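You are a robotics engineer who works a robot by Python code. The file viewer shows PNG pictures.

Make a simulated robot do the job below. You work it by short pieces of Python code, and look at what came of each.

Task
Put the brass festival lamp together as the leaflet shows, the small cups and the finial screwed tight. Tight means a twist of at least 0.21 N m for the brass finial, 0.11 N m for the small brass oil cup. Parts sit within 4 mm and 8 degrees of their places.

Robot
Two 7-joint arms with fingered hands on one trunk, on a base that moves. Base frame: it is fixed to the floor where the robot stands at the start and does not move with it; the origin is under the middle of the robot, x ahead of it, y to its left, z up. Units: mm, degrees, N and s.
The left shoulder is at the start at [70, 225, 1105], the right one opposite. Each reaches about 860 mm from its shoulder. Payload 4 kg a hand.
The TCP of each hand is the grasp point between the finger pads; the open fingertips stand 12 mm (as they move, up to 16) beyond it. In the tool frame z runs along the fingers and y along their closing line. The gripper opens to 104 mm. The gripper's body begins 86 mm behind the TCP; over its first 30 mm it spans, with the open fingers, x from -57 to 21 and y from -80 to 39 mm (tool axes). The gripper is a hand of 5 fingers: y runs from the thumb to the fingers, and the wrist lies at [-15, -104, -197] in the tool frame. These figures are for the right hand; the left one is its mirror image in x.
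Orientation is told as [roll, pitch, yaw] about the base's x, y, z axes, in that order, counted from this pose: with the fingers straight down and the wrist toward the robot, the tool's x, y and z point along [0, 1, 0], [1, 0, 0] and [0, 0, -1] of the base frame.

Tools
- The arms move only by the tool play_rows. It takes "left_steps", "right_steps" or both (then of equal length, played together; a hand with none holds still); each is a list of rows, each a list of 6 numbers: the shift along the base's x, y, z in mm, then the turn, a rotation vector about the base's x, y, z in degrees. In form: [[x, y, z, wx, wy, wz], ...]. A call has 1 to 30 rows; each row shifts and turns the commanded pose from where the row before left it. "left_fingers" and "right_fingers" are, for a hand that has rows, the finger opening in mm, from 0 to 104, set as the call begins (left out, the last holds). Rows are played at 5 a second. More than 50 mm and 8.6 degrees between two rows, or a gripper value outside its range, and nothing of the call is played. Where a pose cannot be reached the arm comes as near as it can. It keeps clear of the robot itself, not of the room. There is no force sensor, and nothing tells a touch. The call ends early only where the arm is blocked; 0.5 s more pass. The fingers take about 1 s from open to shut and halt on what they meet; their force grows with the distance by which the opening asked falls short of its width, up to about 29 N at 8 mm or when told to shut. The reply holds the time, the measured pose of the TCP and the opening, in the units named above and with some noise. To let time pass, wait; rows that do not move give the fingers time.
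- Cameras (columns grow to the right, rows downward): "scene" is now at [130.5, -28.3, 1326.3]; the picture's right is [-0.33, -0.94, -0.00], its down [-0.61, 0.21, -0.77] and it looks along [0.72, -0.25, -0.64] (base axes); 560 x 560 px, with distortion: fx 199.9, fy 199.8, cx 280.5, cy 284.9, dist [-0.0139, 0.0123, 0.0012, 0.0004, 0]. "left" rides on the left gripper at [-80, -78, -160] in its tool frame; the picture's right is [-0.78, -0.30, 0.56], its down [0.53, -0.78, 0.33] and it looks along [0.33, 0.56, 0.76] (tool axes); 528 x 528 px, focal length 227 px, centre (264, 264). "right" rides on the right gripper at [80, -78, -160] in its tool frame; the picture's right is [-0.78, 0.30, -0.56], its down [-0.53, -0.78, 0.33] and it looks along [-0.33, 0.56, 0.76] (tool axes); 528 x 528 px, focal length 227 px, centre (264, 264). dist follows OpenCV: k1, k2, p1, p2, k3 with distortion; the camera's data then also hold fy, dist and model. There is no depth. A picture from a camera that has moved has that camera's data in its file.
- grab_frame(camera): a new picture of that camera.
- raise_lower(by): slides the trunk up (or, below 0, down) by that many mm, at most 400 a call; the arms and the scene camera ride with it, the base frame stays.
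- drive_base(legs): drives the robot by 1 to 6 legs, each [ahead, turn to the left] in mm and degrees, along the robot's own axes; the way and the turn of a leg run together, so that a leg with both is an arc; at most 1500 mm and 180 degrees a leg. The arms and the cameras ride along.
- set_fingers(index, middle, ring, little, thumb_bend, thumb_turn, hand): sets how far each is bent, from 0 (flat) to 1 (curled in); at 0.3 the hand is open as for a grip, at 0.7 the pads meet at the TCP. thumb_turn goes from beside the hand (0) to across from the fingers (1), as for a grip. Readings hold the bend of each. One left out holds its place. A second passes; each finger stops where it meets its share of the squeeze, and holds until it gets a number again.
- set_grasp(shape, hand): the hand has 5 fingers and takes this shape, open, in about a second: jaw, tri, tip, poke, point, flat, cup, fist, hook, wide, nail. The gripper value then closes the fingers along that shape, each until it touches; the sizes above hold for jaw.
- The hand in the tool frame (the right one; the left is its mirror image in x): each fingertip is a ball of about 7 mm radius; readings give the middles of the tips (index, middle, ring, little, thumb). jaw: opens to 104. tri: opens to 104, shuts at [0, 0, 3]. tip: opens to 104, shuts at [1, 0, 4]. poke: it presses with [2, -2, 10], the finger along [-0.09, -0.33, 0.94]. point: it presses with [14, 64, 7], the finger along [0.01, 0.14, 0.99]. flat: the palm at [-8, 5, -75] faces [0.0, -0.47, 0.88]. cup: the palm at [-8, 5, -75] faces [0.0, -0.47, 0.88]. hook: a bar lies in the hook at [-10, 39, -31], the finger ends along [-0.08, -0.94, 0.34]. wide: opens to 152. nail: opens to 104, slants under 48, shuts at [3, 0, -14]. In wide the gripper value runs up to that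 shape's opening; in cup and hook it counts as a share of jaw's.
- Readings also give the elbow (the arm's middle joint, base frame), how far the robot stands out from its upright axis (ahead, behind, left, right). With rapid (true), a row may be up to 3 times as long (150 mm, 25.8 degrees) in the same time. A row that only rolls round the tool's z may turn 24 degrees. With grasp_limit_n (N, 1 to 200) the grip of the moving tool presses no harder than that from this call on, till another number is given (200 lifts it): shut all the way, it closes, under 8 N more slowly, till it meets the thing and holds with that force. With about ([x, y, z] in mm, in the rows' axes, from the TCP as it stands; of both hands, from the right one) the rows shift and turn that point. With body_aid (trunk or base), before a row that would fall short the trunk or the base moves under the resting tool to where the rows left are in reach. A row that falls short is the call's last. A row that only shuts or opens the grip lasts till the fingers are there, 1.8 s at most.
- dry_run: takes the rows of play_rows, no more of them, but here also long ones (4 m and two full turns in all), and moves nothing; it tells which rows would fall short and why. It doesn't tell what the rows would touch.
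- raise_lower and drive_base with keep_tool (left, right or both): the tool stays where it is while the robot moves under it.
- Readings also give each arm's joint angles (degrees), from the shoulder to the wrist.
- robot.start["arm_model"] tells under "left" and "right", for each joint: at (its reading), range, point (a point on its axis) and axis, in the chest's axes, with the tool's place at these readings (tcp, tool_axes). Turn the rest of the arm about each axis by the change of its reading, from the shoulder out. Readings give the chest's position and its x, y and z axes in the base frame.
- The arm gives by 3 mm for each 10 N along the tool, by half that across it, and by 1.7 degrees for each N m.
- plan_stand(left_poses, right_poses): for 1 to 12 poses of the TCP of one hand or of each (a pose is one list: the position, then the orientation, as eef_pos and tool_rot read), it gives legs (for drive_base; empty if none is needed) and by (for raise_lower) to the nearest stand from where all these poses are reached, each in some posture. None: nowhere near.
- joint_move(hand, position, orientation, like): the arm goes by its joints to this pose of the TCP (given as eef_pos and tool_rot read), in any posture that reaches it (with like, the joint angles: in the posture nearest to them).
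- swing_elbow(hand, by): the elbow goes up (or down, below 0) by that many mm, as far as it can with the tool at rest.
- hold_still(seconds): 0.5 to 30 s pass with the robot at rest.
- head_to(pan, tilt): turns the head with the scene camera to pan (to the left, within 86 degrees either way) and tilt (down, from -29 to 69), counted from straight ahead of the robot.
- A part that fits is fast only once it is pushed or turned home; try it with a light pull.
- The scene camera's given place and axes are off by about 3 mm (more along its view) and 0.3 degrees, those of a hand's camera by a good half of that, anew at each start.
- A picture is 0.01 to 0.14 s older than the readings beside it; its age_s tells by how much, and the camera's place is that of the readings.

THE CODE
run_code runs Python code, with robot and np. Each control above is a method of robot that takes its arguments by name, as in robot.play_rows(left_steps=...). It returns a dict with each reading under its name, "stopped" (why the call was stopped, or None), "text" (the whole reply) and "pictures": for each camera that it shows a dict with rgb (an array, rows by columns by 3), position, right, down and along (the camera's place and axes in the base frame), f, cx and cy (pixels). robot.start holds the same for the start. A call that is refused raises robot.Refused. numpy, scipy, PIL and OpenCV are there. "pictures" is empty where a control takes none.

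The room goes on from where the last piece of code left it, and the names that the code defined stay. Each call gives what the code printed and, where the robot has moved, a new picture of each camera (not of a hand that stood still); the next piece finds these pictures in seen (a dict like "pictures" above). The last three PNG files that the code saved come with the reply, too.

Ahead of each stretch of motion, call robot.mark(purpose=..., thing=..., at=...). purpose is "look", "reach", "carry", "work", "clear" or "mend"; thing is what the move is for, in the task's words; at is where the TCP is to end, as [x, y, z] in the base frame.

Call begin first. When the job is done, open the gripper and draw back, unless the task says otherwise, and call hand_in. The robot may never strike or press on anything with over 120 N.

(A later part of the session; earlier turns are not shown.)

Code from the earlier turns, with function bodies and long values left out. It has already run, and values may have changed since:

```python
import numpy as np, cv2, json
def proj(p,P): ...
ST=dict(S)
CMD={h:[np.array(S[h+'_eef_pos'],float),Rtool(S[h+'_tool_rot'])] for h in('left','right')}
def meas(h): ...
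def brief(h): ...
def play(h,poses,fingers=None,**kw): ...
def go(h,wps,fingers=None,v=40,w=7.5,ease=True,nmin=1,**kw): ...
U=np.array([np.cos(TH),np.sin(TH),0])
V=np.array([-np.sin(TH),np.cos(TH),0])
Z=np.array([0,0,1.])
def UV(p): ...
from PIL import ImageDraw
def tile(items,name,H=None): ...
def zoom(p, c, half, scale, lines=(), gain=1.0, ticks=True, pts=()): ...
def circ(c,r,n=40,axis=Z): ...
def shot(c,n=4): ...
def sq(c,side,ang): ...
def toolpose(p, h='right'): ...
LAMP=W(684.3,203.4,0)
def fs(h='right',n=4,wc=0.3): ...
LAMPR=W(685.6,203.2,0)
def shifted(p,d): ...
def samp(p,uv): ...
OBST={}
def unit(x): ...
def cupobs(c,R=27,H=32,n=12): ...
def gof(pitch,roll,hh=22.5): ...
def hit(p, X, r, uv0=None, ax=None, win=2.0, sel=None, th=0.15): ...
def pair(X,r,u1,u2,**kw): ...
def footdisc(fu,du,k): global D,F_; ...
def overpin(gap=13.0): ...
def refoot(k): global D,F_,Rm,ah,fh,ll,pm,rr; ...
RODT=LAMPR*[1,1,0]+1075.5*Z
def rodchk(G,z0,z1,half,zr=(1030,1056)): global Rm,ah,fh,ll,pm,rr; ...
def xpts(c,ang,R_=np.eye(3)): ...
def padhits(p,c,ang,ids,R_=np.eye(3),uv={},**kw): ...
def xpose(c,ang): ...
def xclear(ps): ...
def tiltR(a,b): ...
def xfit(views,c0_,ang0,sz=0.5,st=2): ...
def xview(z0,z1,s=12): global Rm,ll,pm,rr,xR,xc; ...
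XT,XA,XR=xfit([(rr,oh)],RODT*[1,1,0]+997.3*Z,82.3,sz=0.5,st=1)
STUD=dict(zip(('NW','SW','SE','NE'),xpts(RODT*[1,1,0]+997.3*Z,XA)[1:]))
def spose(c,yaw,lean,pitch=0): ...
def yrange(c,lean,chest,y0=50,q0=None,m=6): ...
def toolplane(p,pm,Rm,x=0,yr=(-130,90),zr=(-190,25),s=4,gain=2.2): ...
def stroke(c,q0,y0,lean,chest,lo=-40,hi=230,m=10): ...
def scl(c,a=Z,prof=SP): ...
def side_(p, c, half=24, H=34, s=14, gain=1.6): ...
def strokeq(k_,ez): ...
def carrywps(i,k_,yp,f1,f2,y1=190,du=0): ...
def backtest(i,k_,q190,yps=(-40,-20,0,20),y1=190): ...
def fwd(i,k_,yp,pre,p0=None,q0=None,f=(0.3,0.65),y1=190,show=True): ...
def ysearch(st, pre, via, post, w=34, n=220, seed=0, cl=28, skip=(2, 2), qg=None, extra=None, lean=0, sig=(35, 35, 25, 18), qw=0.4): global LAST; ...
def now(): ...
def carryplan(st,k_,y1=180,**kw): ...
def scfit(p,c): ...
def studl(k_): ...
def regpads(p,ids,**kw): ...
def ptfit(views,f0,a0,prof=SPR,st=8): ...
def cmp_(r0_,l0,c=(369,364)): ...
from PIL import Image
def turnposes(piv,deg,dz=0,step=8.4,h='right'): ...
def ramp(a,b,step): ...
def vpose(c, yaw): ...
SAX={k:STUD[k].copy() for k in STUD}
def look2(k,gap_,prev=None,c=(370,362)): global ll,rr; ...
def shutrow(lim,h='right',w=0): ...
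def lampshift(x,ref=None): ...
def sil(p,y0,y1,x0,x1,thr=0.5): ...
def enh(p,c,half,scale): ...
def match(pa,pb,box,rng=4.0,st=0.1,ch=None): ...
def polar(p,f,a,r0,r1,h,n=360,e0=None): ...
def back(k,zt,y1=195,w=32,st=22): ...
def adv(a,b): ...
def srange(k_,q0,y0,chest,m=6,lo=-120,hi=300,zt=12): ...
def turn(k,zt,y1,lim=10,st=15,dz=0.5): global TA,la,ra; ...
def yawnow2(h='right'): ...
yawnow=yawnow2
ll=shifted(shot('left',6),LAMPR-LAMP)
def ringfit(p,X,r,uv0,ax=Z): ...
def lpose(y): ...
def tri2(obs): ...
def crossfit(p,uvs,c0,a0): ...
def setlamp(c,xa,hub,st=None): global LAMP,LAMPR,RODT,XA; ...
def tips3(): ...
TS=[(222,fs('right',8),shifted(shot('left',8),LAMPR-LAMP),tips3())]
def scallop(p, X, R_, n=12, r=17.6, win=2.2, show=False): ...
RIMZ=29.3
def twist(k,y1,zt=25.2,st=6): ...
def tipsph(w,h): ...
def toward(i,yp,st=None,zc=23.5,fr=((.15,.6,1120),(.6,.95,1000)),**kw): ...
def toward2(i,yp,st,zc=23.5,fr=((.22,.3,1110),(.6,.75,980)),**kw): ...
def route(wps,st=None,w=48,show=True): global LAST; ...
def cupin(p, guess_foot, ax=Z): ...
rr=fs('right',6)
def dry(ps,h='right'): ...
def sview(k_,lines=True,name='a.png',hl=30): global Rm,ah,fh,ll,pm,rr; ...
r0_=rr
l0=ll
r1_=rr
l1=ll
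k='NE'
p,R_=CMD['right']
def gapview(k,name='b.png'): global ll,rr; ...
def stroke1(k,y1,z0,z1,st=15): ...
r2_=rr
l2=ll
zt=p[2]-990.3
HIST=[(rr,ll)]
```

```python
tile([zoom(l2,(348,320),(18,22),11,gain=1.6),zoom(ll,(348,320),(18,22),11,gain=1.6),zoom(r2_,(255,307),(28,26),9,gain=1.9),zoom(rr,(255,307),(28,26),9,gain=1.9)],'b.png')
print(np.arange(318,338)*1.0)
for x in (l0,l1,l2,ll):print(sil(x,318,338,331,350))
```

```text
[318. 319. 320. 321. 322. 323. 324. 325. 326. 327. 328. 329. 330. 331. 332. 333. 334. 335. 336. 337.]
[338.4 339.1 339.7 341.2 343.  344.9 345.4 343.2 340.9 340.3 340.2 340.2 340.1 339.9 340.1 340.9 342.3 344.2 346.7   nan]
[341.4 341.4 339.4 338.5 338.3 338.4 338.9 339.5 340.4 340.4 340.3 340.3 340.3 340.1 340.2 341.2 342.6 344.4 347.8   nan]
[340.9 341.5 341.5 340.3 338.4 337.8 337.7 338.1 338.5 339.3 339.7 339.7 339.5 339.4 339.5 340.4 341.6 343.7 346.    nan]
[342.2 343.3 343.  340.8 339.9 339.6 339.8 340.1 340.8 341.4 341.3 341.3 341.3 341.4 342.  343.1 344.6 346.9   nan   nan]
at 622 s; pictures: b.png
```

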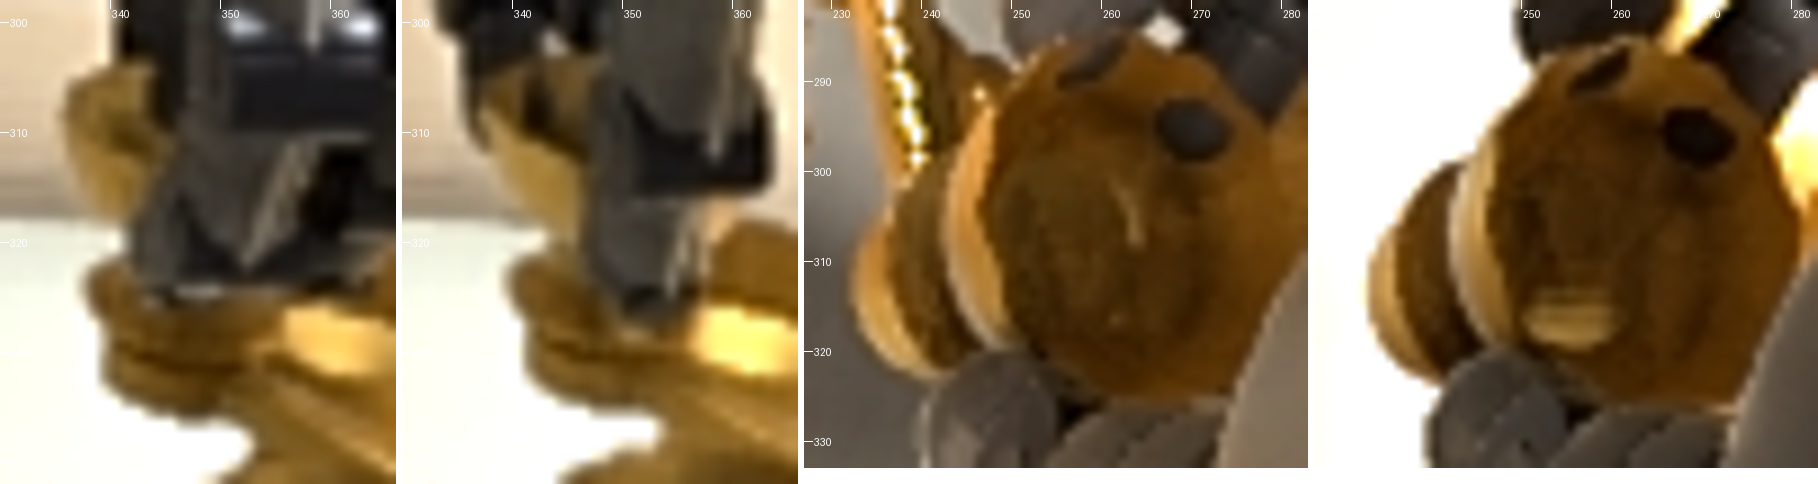

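```python
def back(k,zt,y1,w=46,st=22):
    c=SAX[k]+zt*Z;p0,R0=CMD['right'];ps=[(p0,R0)]+[vpose(c,y) for y in ramp(yawnow(),y1,st)]
    if not dry(ps):return False
    robot.mark(purpose='reach',thing='small brass oil cup',at=c.round().tolist())
    play('right',ps,w);e=meas('right')[0]-c;print('  back err',e.round(1),ST['right_joint angles'])
    return not ST['stopped'] and np.linalg.norm(e[:2])<3.2
def free():
    t=tips3();return abs(t[2][0])<2.4 and ST['right_width']>20 and np.linalg.norm((meas('right')[0]-CMD['right'][0])[:2])<3.5
def cycle(k,ya,yb,zt=26,lim=10):
    if not back(k,zt,ya):return False
    robot.mark(purpose='work',thing='small brass oil cup',at=(SAX[k]+zt*Z).round().tolist())
    shutrow(lim);print('  shut',tips3().tolist(),ST['right_width'])
    if not stroke1(k,yb,zt,zt-0.6):return False
    global TURNED;TURNED+=ya-yb;gapview(k);HIST.append((rr,ll));print('  turned',TURNED);return free()
TURNED=183
SAX[k]=SAX[k]+0.4*V
for i in range(3):
    if not cycle(k,202,2):print('halt');break
print(np.arange(318,338)*1.0)
for x in HIST:print(sil(x[1],318,338,331,350))
print('cupL',match(l0,ll,(283,345,326,392)))
tile([zoom(x[1],(348,320),(18,22),11,gain=1.6) for x in HIST[-4:]],'a.png');tile([zoom(x[0],(255,307),(26,26),9,gain=1.9) for x in HIST[-4:]],'b.png')
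```

```text
every row is in reach
  back err [0.  1.6 1.4] [77.3, -4.7, -83.4, 23.4, 102.1, -110.4, -138.4]
  shut [[8.4, 20.1, 5.0], [-8.8, 17.9, 3.7], [0.5, -21.1, 2.0]] 23.2
every row is in reach
  t 630.9 tips [[8.7, 17.4, 4.9], [-9.7, 15.5, 3.7], [-1.1, -21.7, 2.9]] w 22.7 in-hand phase (np.float64(8.6), np.float64(0.19)) tcp [-2.6 -0.5 26. ]
  turned 383
every row is in reach
  back err [-1.   1.9  1.3] [79.0, -4.5, -91.5, 23.5, 110.5, -108.7, -139.2]
  shut [[9.4, 21.1, 3.3], [-8.9, 21.3, 4.7], [0.4, -21.5, 3.2]] 28.1
every row is in reach
  t 639.5 tips [[7.9, 18.4, 4.1], [-8.4, 19.1, 2.6], [-2.1, -20.9, 2.7]] w 26.1 in-hand phase (np.float64(25.6), np.float64(0.24)) tcp [-2.1 -0.  27.5]
  turned 583
every row is in reach
  back err [-0.9  3.7  2.5] [79.6, -4.2, -92.8, 24.5, 111.8, -108.1, -138.2]
halt
[318. 319. 320. 321. 322. 323. 324. 325. 326. 327. 328. 329. 330. 331. 332. 333. 334. 335. 336. 337.]
[342.2 343.3 343.  340.8 339.9 339.6 339.8 340.1 340.8 341.4 341.3 341.3 341.3 341.4 342.  343.1 344.6 346.9   nan   nan]
[338.4 339.6 341.  340.8 339.2 337.9 337.2 337.3 337.5 338.1 339.  339.2 339.2 339.  339.  339.5 340.9 342.7 345.    nan]
[340.6 342.  342.  340.6 339.  338.4 338.3 338.5 339.1 340.  340.3 340.3 340.2 340.2 340.8 342.2 343.7 346.3   nan   nan]
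cupL ([0.06, -0.31], 0.86)
at 644 s; pictures: scene, right, a.png, b.png
```

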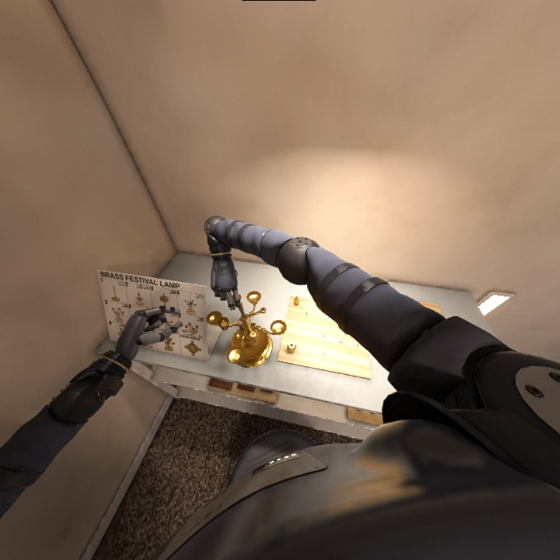

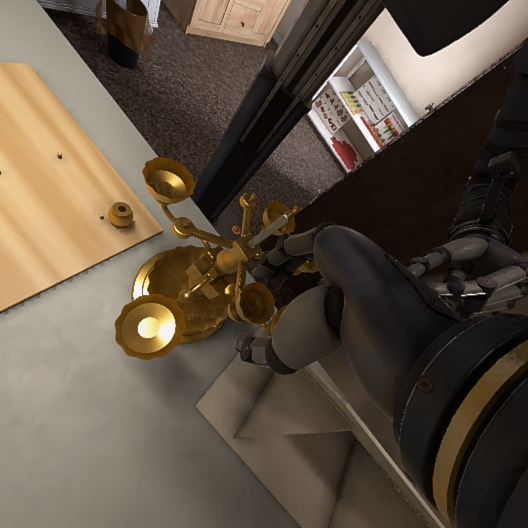

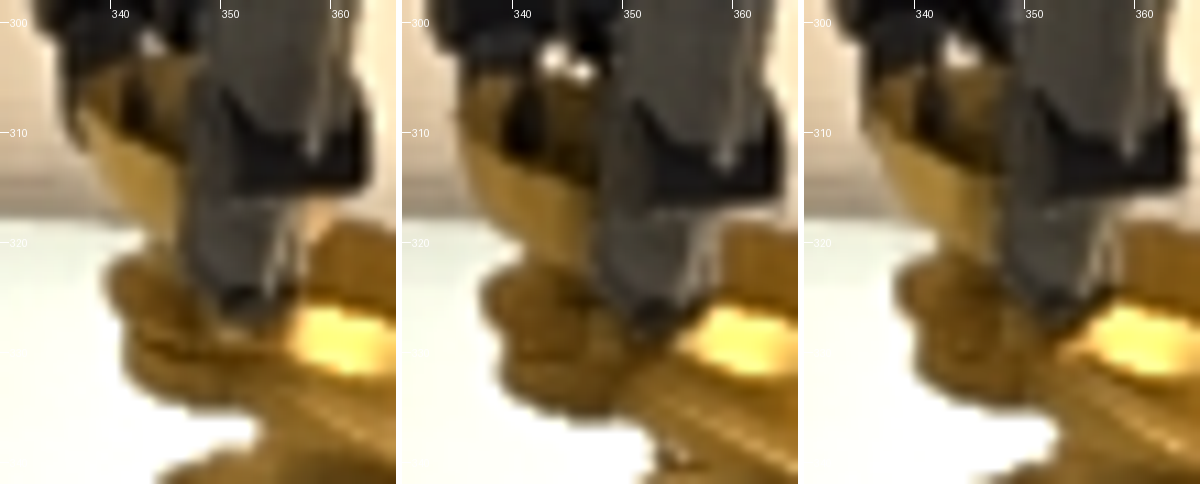

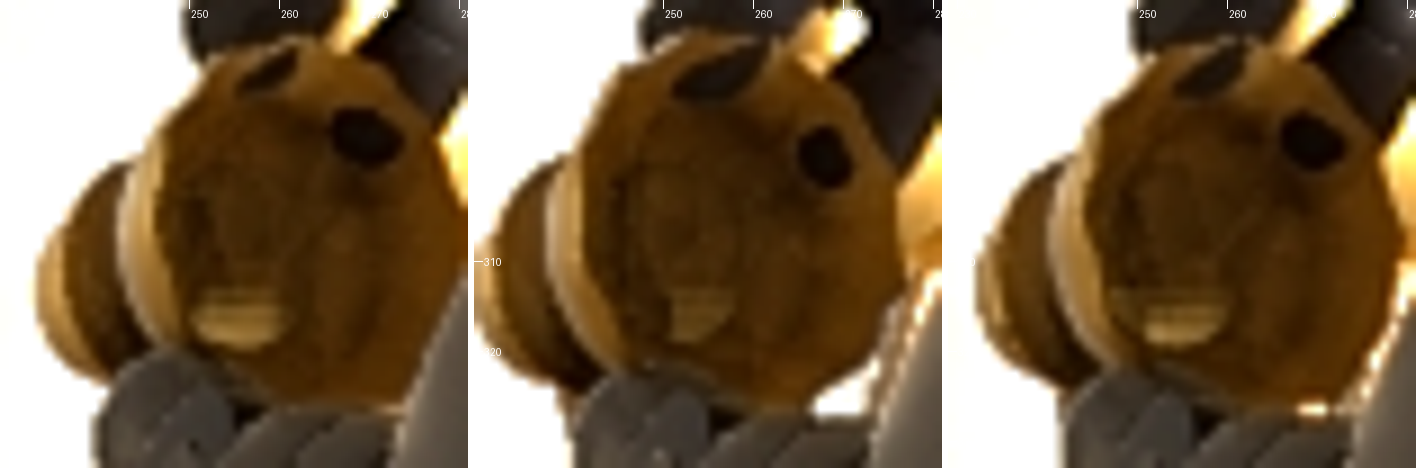

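```python
rO=fs('right',4,wc=0);pr=shot('right',2);print('err now',(toolpose(pr,'right')[0]-CMD['right'][0]).round(1))
pr['tool']=toolpose(pr,'right');print(cupin(pr,STUD[k]+1.3*Z)[1])
def work(k,yb,zt=26,lim=10):
    global TURNED;ya=yawnow()
    robot.mark(purpose='work',thing='small brass oil cup',at=(SAX[k]+zt*Z).round().tolist())
    shutrow(lim);print('  shut',tips3().tolist(),ST['right_width'],'err',(meas('right')[0]-CMD['right'][0]).round(1))
    if not stroke1(k,yb,zt,zt-0.6):return False
    TURNED+=ya-yb;gapview(k);HIST.append((rr,ll));print('  turned',TURNED);return free()
print(work(k,2,25.5))
print(np.arange(318,338)*1.0)
for x in HIST:print(sil(x[1],318,338,331,350))
print('cupL',match(l0,ll,(283,345,326,392)))
tile([zoom(x[1],(348,320),(18,22),11,gain=1.6) for x in HIST[-4:]],'a.png');tile([zoom(x[0],(255,307),(26,26),9,gain=1.9) for x in HIST[-4:]],'b.png')
```

```text
err now [0.  2.4 3.2]
[ 2.5  1.7 -1.4]
  shut [[9.0, 22.1, 4.2], [-9.4, 19.6, 3.9], [-0.5, -21.0, 1.8]] 29.6 err [-0.5  3.3  2.1]
every row is in reach
  t 649.7 tips [[8.1, 20.1, 3.5], [-9.5, 18.4, 3.1], [-1.6, -22.2, 2.4]] w 28.9 in-hand phase (np.float64(23.3), np.float64(0.14)) tcp [-3.1  0.9 27.4]
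  turned 783.0
True
[318. 319. 320. 321. 322. 323. 324. 325. 326. 327. 328. 329. 330. 331. 332. 333. 334. 335. 336. 337.]
[342.2 343.3 343.  340.8 339.9 339.6 339.8 340.1 340.8 341.4 341.3 341.3 341.3 341.4 342.  343.1 344.6 346.9   nan   nan]
[338.4 339.6 341.  340.8 339.2 337.9 337.2 337.3 337.5 338.1 339.  339.2 339.2 339.  339.  339.5 340.9 342.7 345.    nan]
[340.6 342.  342.  340.6 339.  338.4 338.3 338.5 339.1 340.  340.3 340.3 340.2 340.2 340.8 342.2 343.7 346.3   nan   nan]
[337.2 338.2 339.7 340.4 340.1 338.3 337.3 336.8 336.7 337.  337.8 338.3 338.4 338.4 338.4 339.  340.  341.9 343.2   nan]
cupL ([0.06, -0.19], 0.862)
at 650 s; pictures: scene, right, a.png, b.png
```

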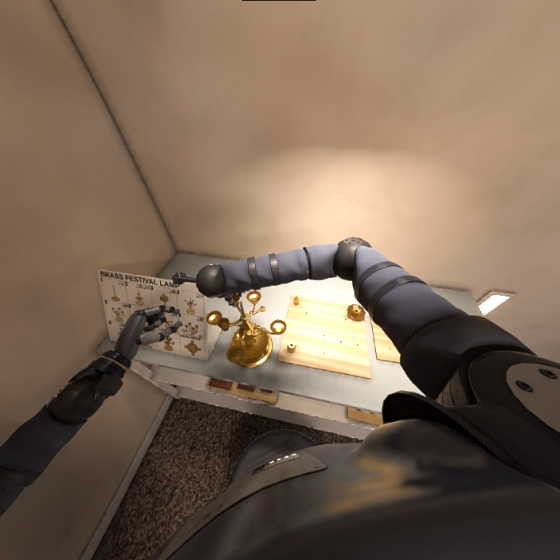

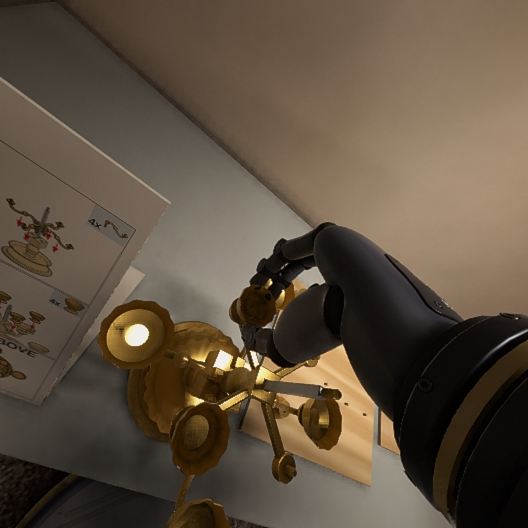

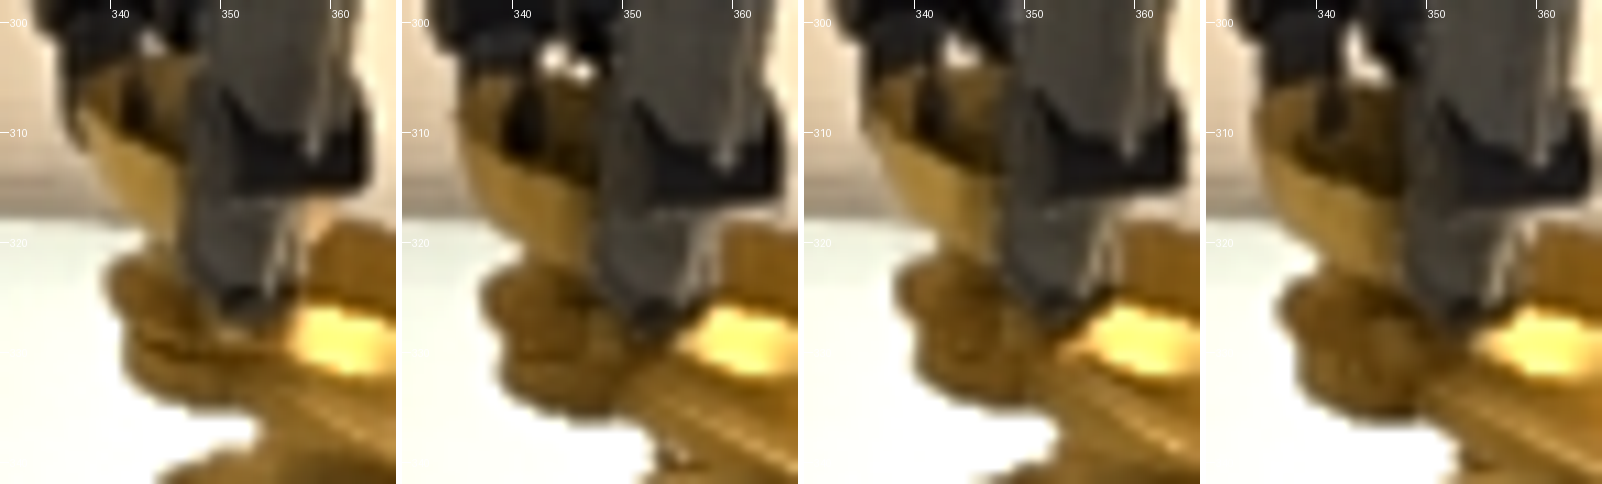

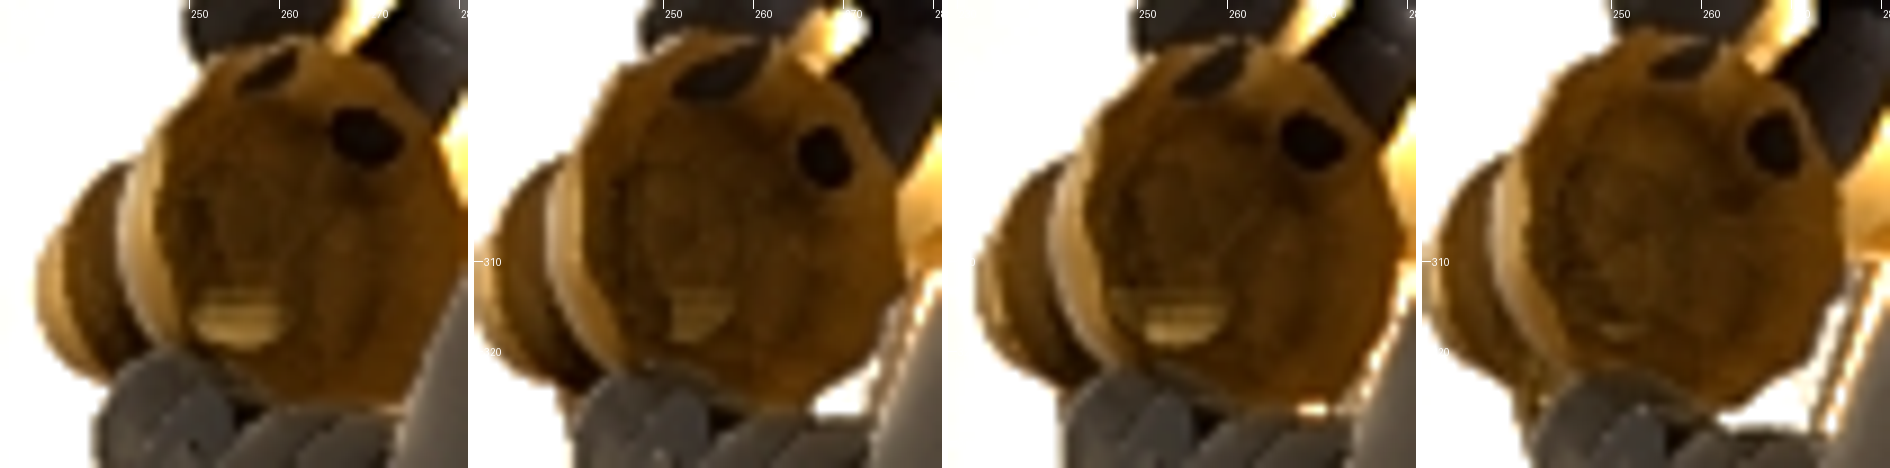

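```python
COMP={'NE':((2,2.3*U-0.3*V-1.8*Z),(202,0.5*U-2.2*V-2.0*Z))}
def spz(k,zt,y):
    c=SAX[k]+zt*Z
    if k in COMP:(y0,a),(y1,b)=COMP[k];t=np.clip((y-y0)/(y1-y0),0,1);c=c+a*(1-t)+b*t
    return vpose(c,y)
def rollrows(k,zt,ys):
    return [spz(k,zt,y) for y in ys]
# do pure roll rows with a small shift pass?
try:print(dry([spz(k,26,2)]+rollrows(k,26,ramp(2,202,22))))
except Exception as e:print(e)
def back(k,zt,y1,w=46,st=20):
    p0,R0=CMD['right'];ps=[(p0,R0)]+rollrows(k,zt,ramp(yawnow(),y1,st))
    if not dry(ps):return False
    robot.mark(purpose='reach',thing='small brass oil cup',at=ps[-1][0].round().tolist())
    play('right',ps,w);e=UV(meas('right')[0]-SAX[k]-zt*Z);print('  back off',e.round(1),ST['right_joint angles'])
    return not ST['stopped'] and np.linalg.norm(e[:2])<3.5
def seg(k,y1,zt=26,st=15):
    global TURNED,rr,ll;y0=yawnow();n=int(np.ceil(abs(y1-y0)/st-1e-6));play('right',rollrows(k,zt,np.linspace(y0,y1,n+1)[1:]));TURNED+=y0-y1
    rr=fs('right',5);ph=scallop(rr,SAX[k]+(RIMZ)*Z,rr['tool'][1]);t=tips3();SEG.append((y1,rr,t))
    print('  yaw',round(y1),'turned',round(TURNED),'tips',t.tolist(),'w',ST['right_width'],'phase',float(ph[0]),float(ph[1]),'off',UV(meas('right')[0]-SAX[k]));return t[2][0]
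def segstart(k,lim=14):
    global SEG,rr
    robot.mark(purpose='work',thing='small brass oil cup',at=CMD['right'][0].round().tolist())
    shutrow(lim);rr=fs('right',5);ph=scallop(rr,SAX[k]+(RIMZ)*Z,rr['tool'][1]);SEG=[(yawnow(),rr,tips3())];print('  shut',tips3().tolist(),ST['right_width'],'phase',float(ph[0]),float(ph[1]));return tips3()[2][0]
def segshow():tile([zoom(x[1],(257,307),(24,26),8,gain=1.9) for x in SEG[-5:]],'b.png')
if back(k,26,197):
    x0=segstart(k)
    for y in (152,107,62,17):
        if seg(k,y)<min(-2.6,x0-2.3):print('resists');break
    segshow()
```

```text
every row is in reach
True
every row is in reach
Traceback (most recent call last):
  File "code456", line 26, in <module>
    if back(k,26,197):
       ~~~~^^^^^^^^^^
  File "code456", line 15, in back
    play('right',ps,w);e=UV(meas('right')[0]-SAX[k]-zt*Z);print('  back off',e.round(1),ST['right_joint angles'])
    ~~~~^^^^^^^^^^^^^^
  File "code8", line 41, in play
    r=upd(robot.play_rows(**a,**kw))
          ~~~~~~~~~~~~~~~^^^^^^^^^^
Refused: row 2 steps farther than a row can; nothing moved
at 650 s; pictures: scene
```

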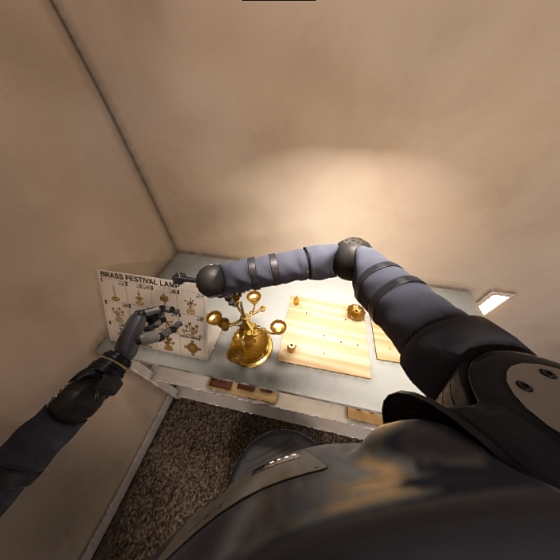

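```python
def back(k,zt,y1,w=46,st=20):
    y0=yawnow();ps=[spz(k,zt,y0)]+rollrows(k,zt,ramp(y0,y1,st))
    if not dry(ps):return False
    robot.mark(purpose='reach',thing='small brass oil cup',at=ps[-1][0].round().tolist())
    play('right',ps,w);e=UV(meas('right')[0]-SAX[k]-zt*Z);print('  back off',e.round(1),ST['right_joint angles'])
    return not ST['stopped'] and np.linalg.norm(e[:2])<3.5
if back(k,26,197):
    x0=segstart(k)
    for y in (152,107,62,17):
        if seg(k,y)<min(-2.6,x0-2.3):print('resists');break
    segshow()
```

```text
every row is in reach
  back off [ 0.6 -0.4  0.2] [79.2, -1.4, -91.9, 28.0, 113.5, -105.9, -132.9]
  shut [[9.4, 19.4, 3.6], [-8.8, 19.7, 4.7], [-0.4, -20.1, 2.7]] 24.1 phase 16.8 0.26
  yaw 152 turned 828 tips [[9.4, 19.4, 3.6], [-8.8, 19.7, 4.7], [-0.4, -20.1, 2.7]] w 24.4 phase 20.0 0.15 off [-0.8 -1.1 25.5]
  yaw 107 turned 873 tips [[9.4, 19.4, 3.6], [-7.8, 19.0, 4.8], [0.4, -22.4, 3.7]] w 24.1 phase 18.8 0.25 off [-0.5 -1.  25.4]
  yaw 62 turned 918 tips [[10.1, 18.0, 3.7], [-8.3, 17.6, 3.3], [0.4, -22.4, 3.7]] w 24.2 phase 20.6 0.26 off [ 1.   0.2 25.3]
  yaw 17 turned 963 tips [[9.3, 16.9, 4.8], [-8.6, 17.0, 4.2], [-1.2, -22.2, 2.3]] w 23.4 phase 22.6 0.36 off [ 1.2  0.7 25.3]
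at 659 s; pictures: scene, right, b.png
```

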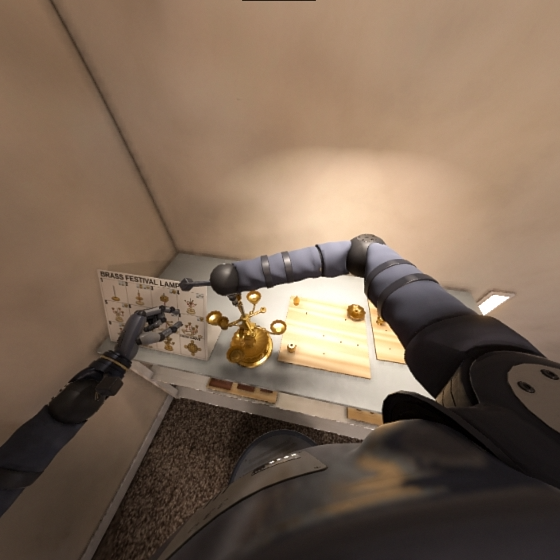

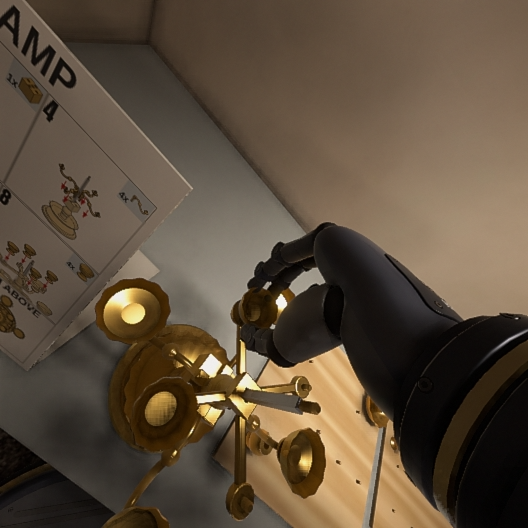

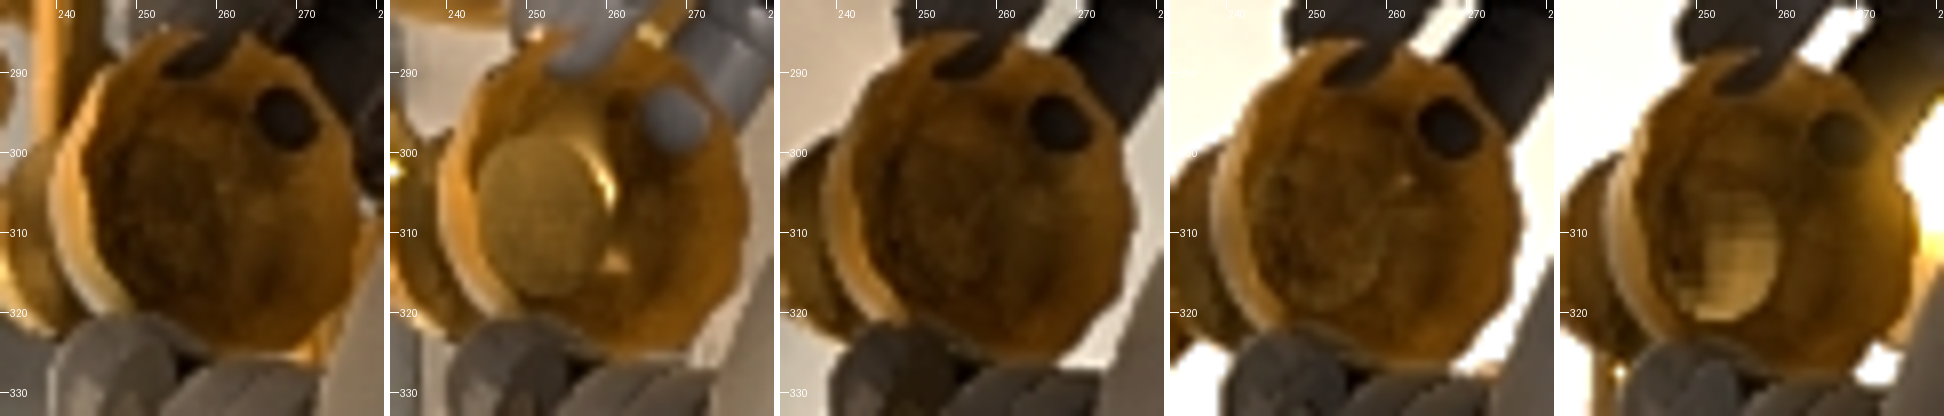

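```python
ll=shifted(shot('left',8),LAMPR-LAMP);print(np.arange(318,338)*1.0);print(sil(ll,318,338,331,350))
def segrun(k,ys,zt=26,lim=14):
    x0=segstart(k,lim);ph0=scallop(SEG[0][1],SAX[k]+RIMZ*Z,SEG[0][1]['tool'][1])
    for y in ys:
        x=seg(k,y,zt);ph=scallop(rr,SAX[k]+RIMZ*Z,rr['tool'][1]);d=abs((ph[0]-ph0[0]+15)%30-15)
        if x<min(-2.4,x0-2.2) or (d>7 and min(ph[1],ph0[1])>0.12) or ST['stopped'] or ST['right_width']<17:print('resists',x,d);segshow();return True
        ph0=ph
    segshow();return False
if back(k,26,197):segrun(k,(152,107,62,17))
```

```text
[318. 319. 320. 321. 322. 323. 324. 325. 326. 327. 328. 329. 330. 331. 332. 333. 334. 335. 336. 337.]
[340.2 341.6 343.  342.6 341.1 339.8 339.2 339.1 339.2 339.9 340.7 340.7 340.7 341.  341.4 342.5 343.9 346.1   nan   nan]
every row is in reach
  back off [ 1.3  0.4 -0.2] [79.3, -1.2, -92.5, 28.6, 113.7, -105.4, -132.7]
  shut [[9.4, 20.0, 3.1], [-8.9, 20.0, 4.1], [-0.2, -21.3, 2.8]] 27.0 phase 20.1 0.19
  yaw 152 turned 1008 tips [[9.4, 20.0, 3.1], [-8.9, 20.0, 4.1], [0.8, -20.5, 2.9]] w 26.8 phase 22.7 0.14 off [ 1.1  0.2 25. ]
  yaw 107 turned 1053 tips [[9.4, 20.0, 3.1], [-8.6, 20.0, 4.4], [0.8, -20.5, 2.9]] w 26.5 phase 17.2 0.21 off [ 1.3 -0.4 24.4]
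  yaw 62 turned 1098 tips [[8.9, 17.8, 3.7], [-8.6, 16.1, 1.7], [-4.0, -21.0, 2.7]] w 25.3 phase 20.7 0.18 off [-0.1  0.1 24.7]
resists -4.0 3.5
at 669 s; pictures: scene, right, b.png
```

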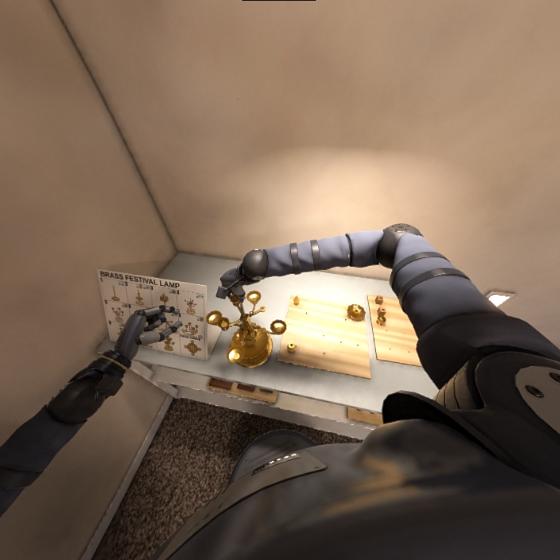

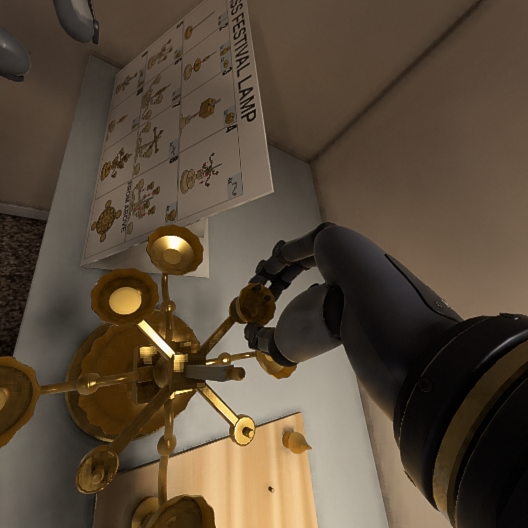

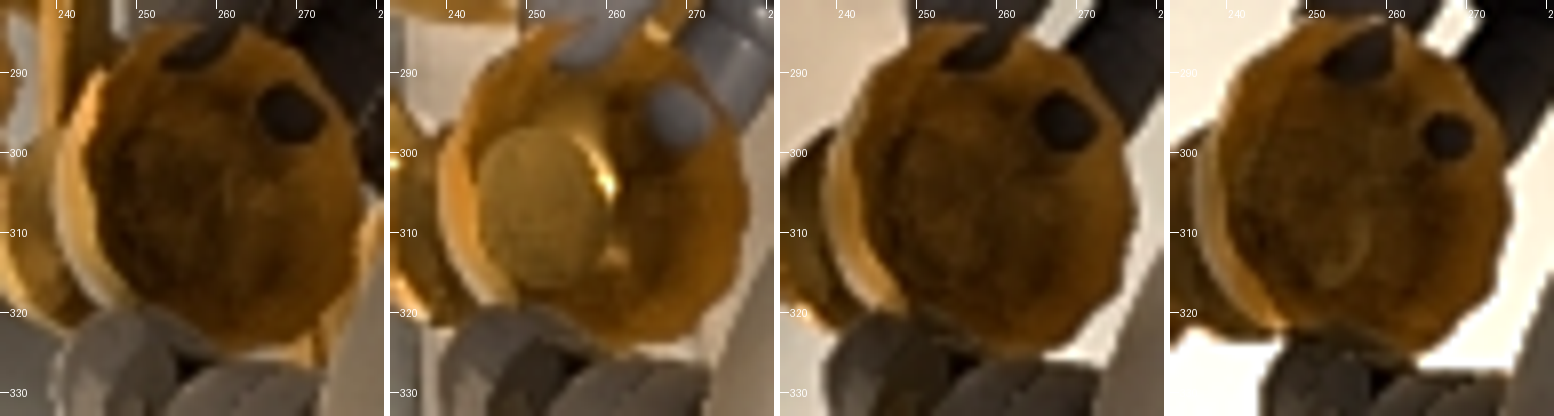

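```python
def wph(p,k):return tuple(float(x) for x in scallop(p,SAX[k]+RIMZ*Z,np.eye(3)))
w0=wph(rr,k);la=shifted(shot('left',8),LAMPR-LAMP)
seg(k,50,st=6);print('world phase',w0,wph(rr,k));segshow()
ll=shifted(shot('left',8),LAMPR-LAMP);print('cupL',match(l0,la,(283,345,326,392)),match(l0,ll,(283,345,326,392)))
tile([zoom(x,(350,320),(30,30),10,gain=1.6) for x in (l0,la,ll)],'a.png')
```

```text
yaw 50 turned 1110 tips [[7.0, 10.0, 2.0], [-8.7, 9.6, 0.7], [0.3, -6.4, -0.9]] w 18.3 phase 16.2 0.14 off [ 6.6 -0.  24.9]
world phase (10.6, 0.18) (24.4, 0.14)
cupL ([0.19, -0.19], 0.85) ([0.06, 0.0], 0.825)
at 670 s; pictures: scene, right, b.png, a.png
```

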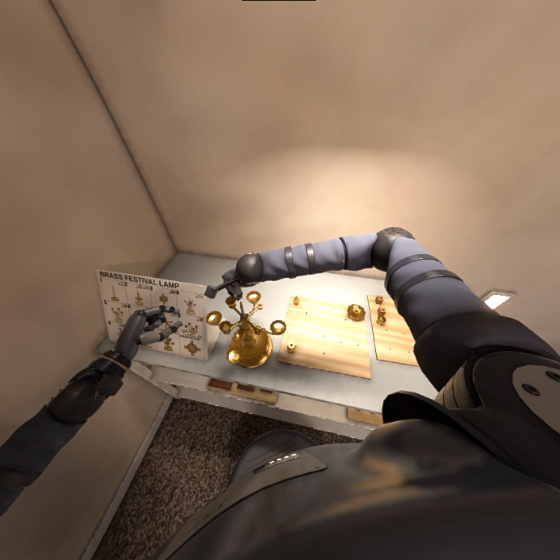

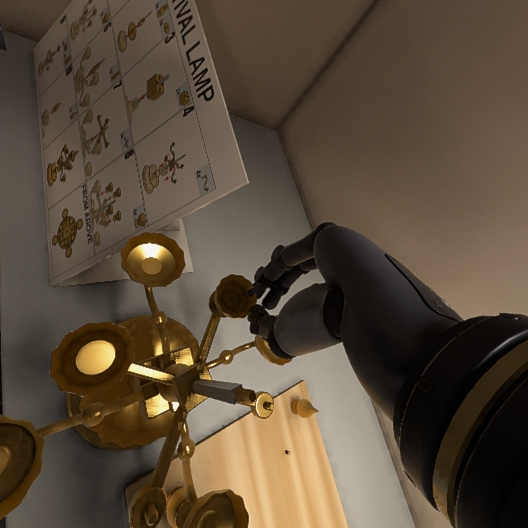

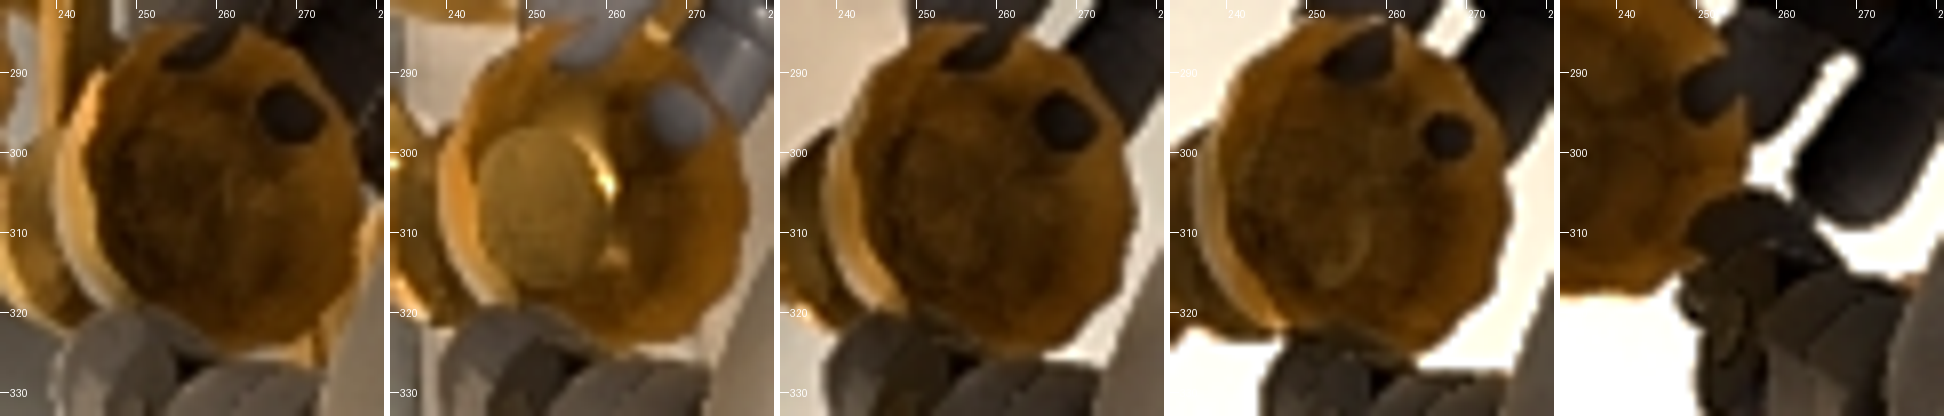

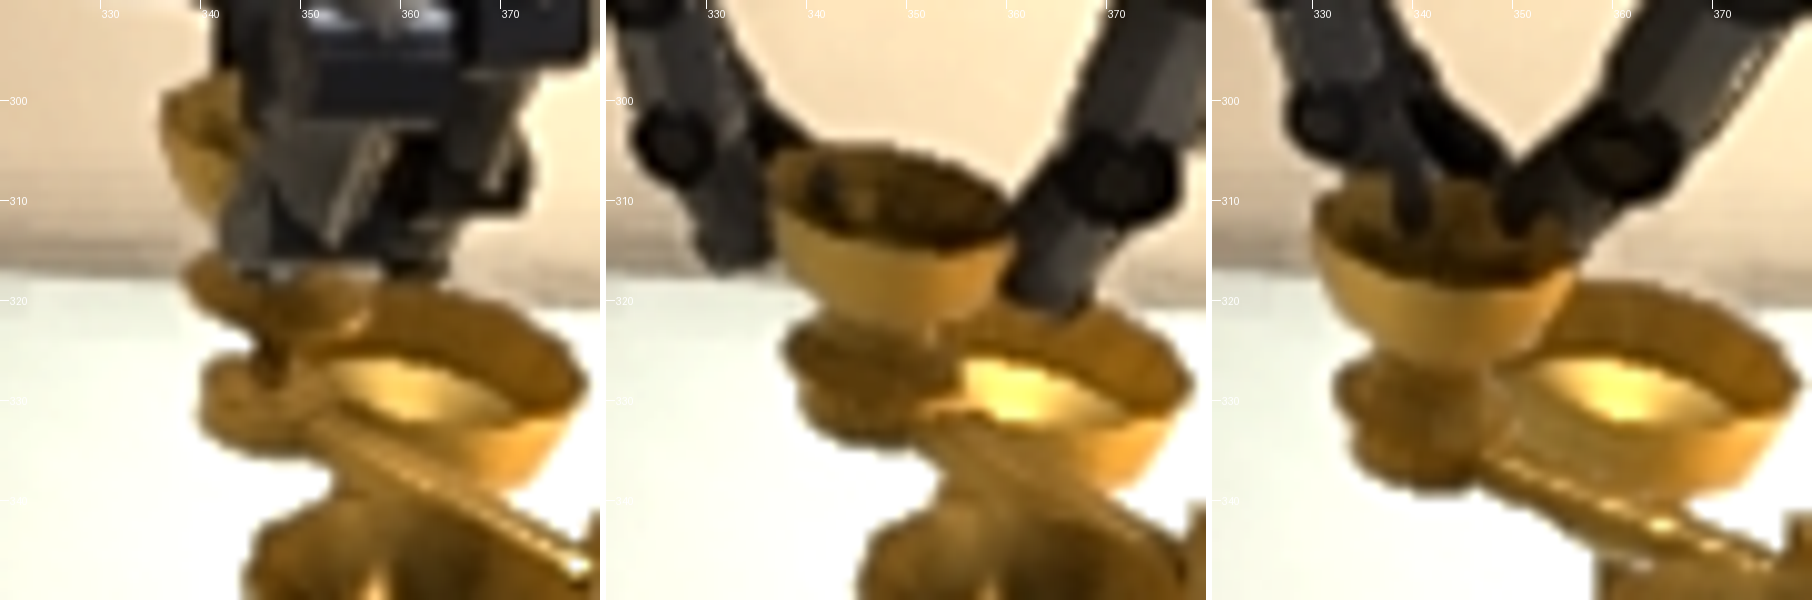

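```python
p,R_=CMD['right'];ex=R_[:,0]
robot.mark(purpose='clear',thing='small brass oil cup',at=(p-12*ex+40*Z).round().tolist())
play('right',[(p-ex*d+Z*z,R_) for d,z in((3,0),(7,0.5),(11,2),(14,8),(14,20),(14,38))],None);brief('right')
rU=fs('right',8);lU=shifted(shot('left',8),LAMPR-LAMP)
def lampview(name='a.png'):
    ln=[(circ(s,9.3,20),1) for s in STUD.values()]+[(circ(s+9.7*Z,2.5,20),1) for s in STUD.values()]+[(circ(RODT,2.5,10),3),sq(LAMPR+997.3*Z,23.7,XA)]+[circ(s+RIMZ*Z,17.8,30) for k_,s in STUD.items() if 'on'+k_ in OBST]
    tile([zoom(rU,LAMPR+990*Z,(95,95),5,gain=1.4,lines=ln),zoom(lU,(400,345),(75,65),6.5,gain=1.3,lines=ln)],name)
OBST['onNE']=cupobs(STUD['NE'],18,29,10);lampview()
```

```text
right t 671.3 pos [785.3, 97.2, 1053.3] rot [-0.2, -0.3, 38.1] w 0.1 q [82.0, 33.1, -94.4, 103.3, 48.0, -63.3, 63.7] err [1.5 2.  0.8] [ 0.  -0.4 -0.1] stopped None
at 671 s; pictures: scene, right, a.png
```

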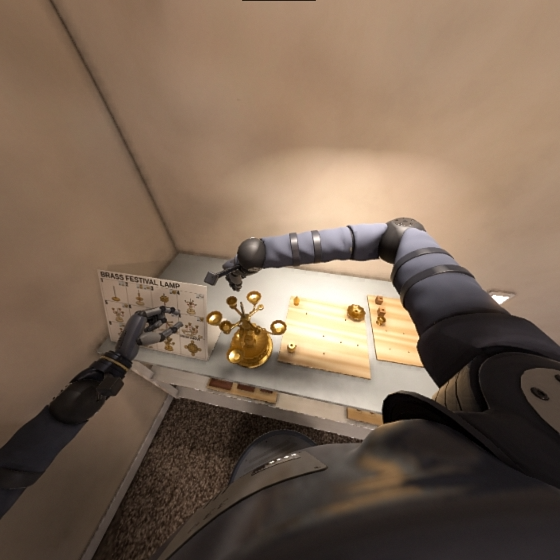

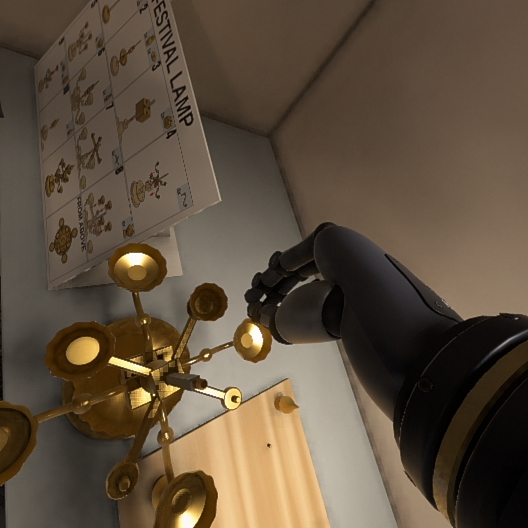

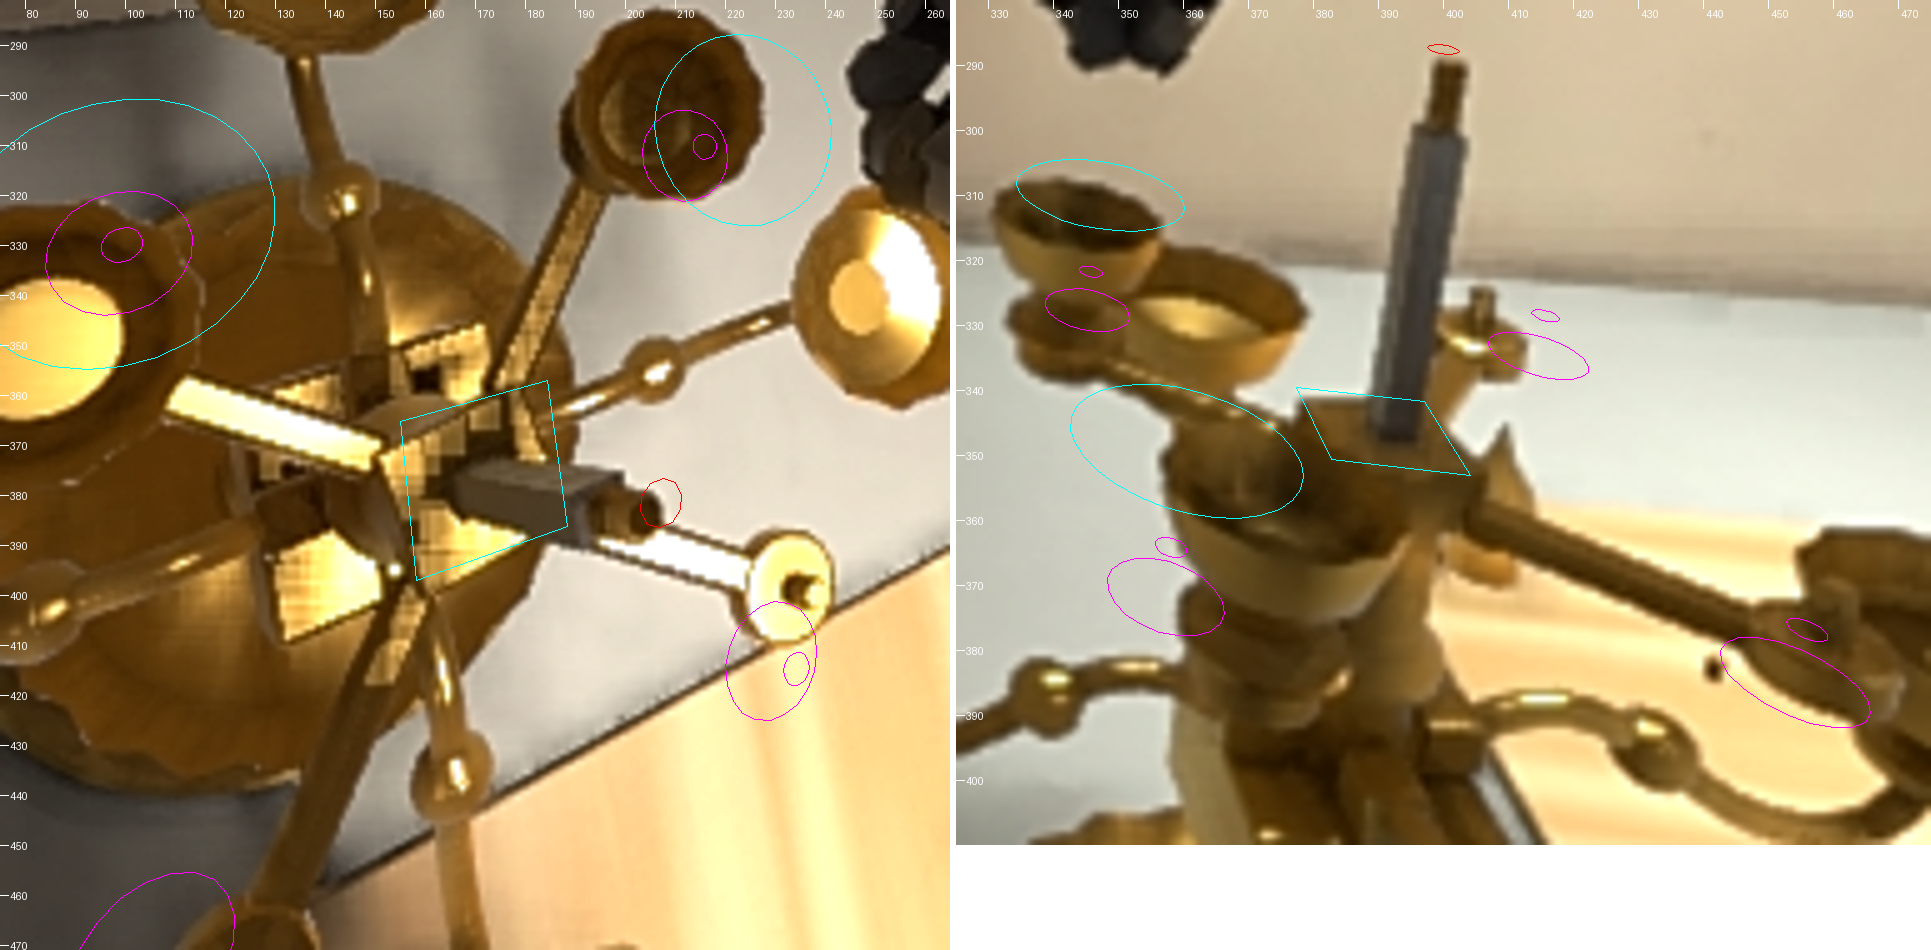

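```python
def rodprof(p,c,z0=1015,z1=1052,half=8):
    # brightness across the rod, in the plane through its axis facing the camera
    d=unit((p['position']-c)*[1,1,0]);e=np.cross(Z,d);s=np.arange(-half,half+.01,.1);zs=np.arange(z0,z1,1.0)
    P=c*[1,1,0]+zs[:,None,None]*Z+s[None,:,None]*e
    col=samp(p,proj(p,P.reshape(-1,3)).reshape(len(zs),len(s),2));return s,col,np.degrees(np.arctan2(UV(d)[1],UV(d)[0])),np.linalg.norm((p['position']-c)[:2])
pics=[('yaw197',SEG[0][1]),('yaw152',SEG[1][1]),('yaw107',SEG[2][1]),('yaw62',SEG[3][1]),('now',rU),('NW222',TS[0][1]),('left',lU)]
ims=[]
for nm,p in pics:
    s,col,az,dist=rodprof(p,LAMPR,1005,1080);im=Image.fromarray(np.clip(col[::-1]*1.7,0,255).astype(np.uint8)).resize((242,600),Image.BICUBIC);ImageDraw.Draw(im).text((4,4),f'{nm} az {az:.0f} d {dist:.0f}',fill=(0,255,255));ims.append(im)
tile(ims,'a.png')
```

```text
at 671 s; pictures: a.png
```

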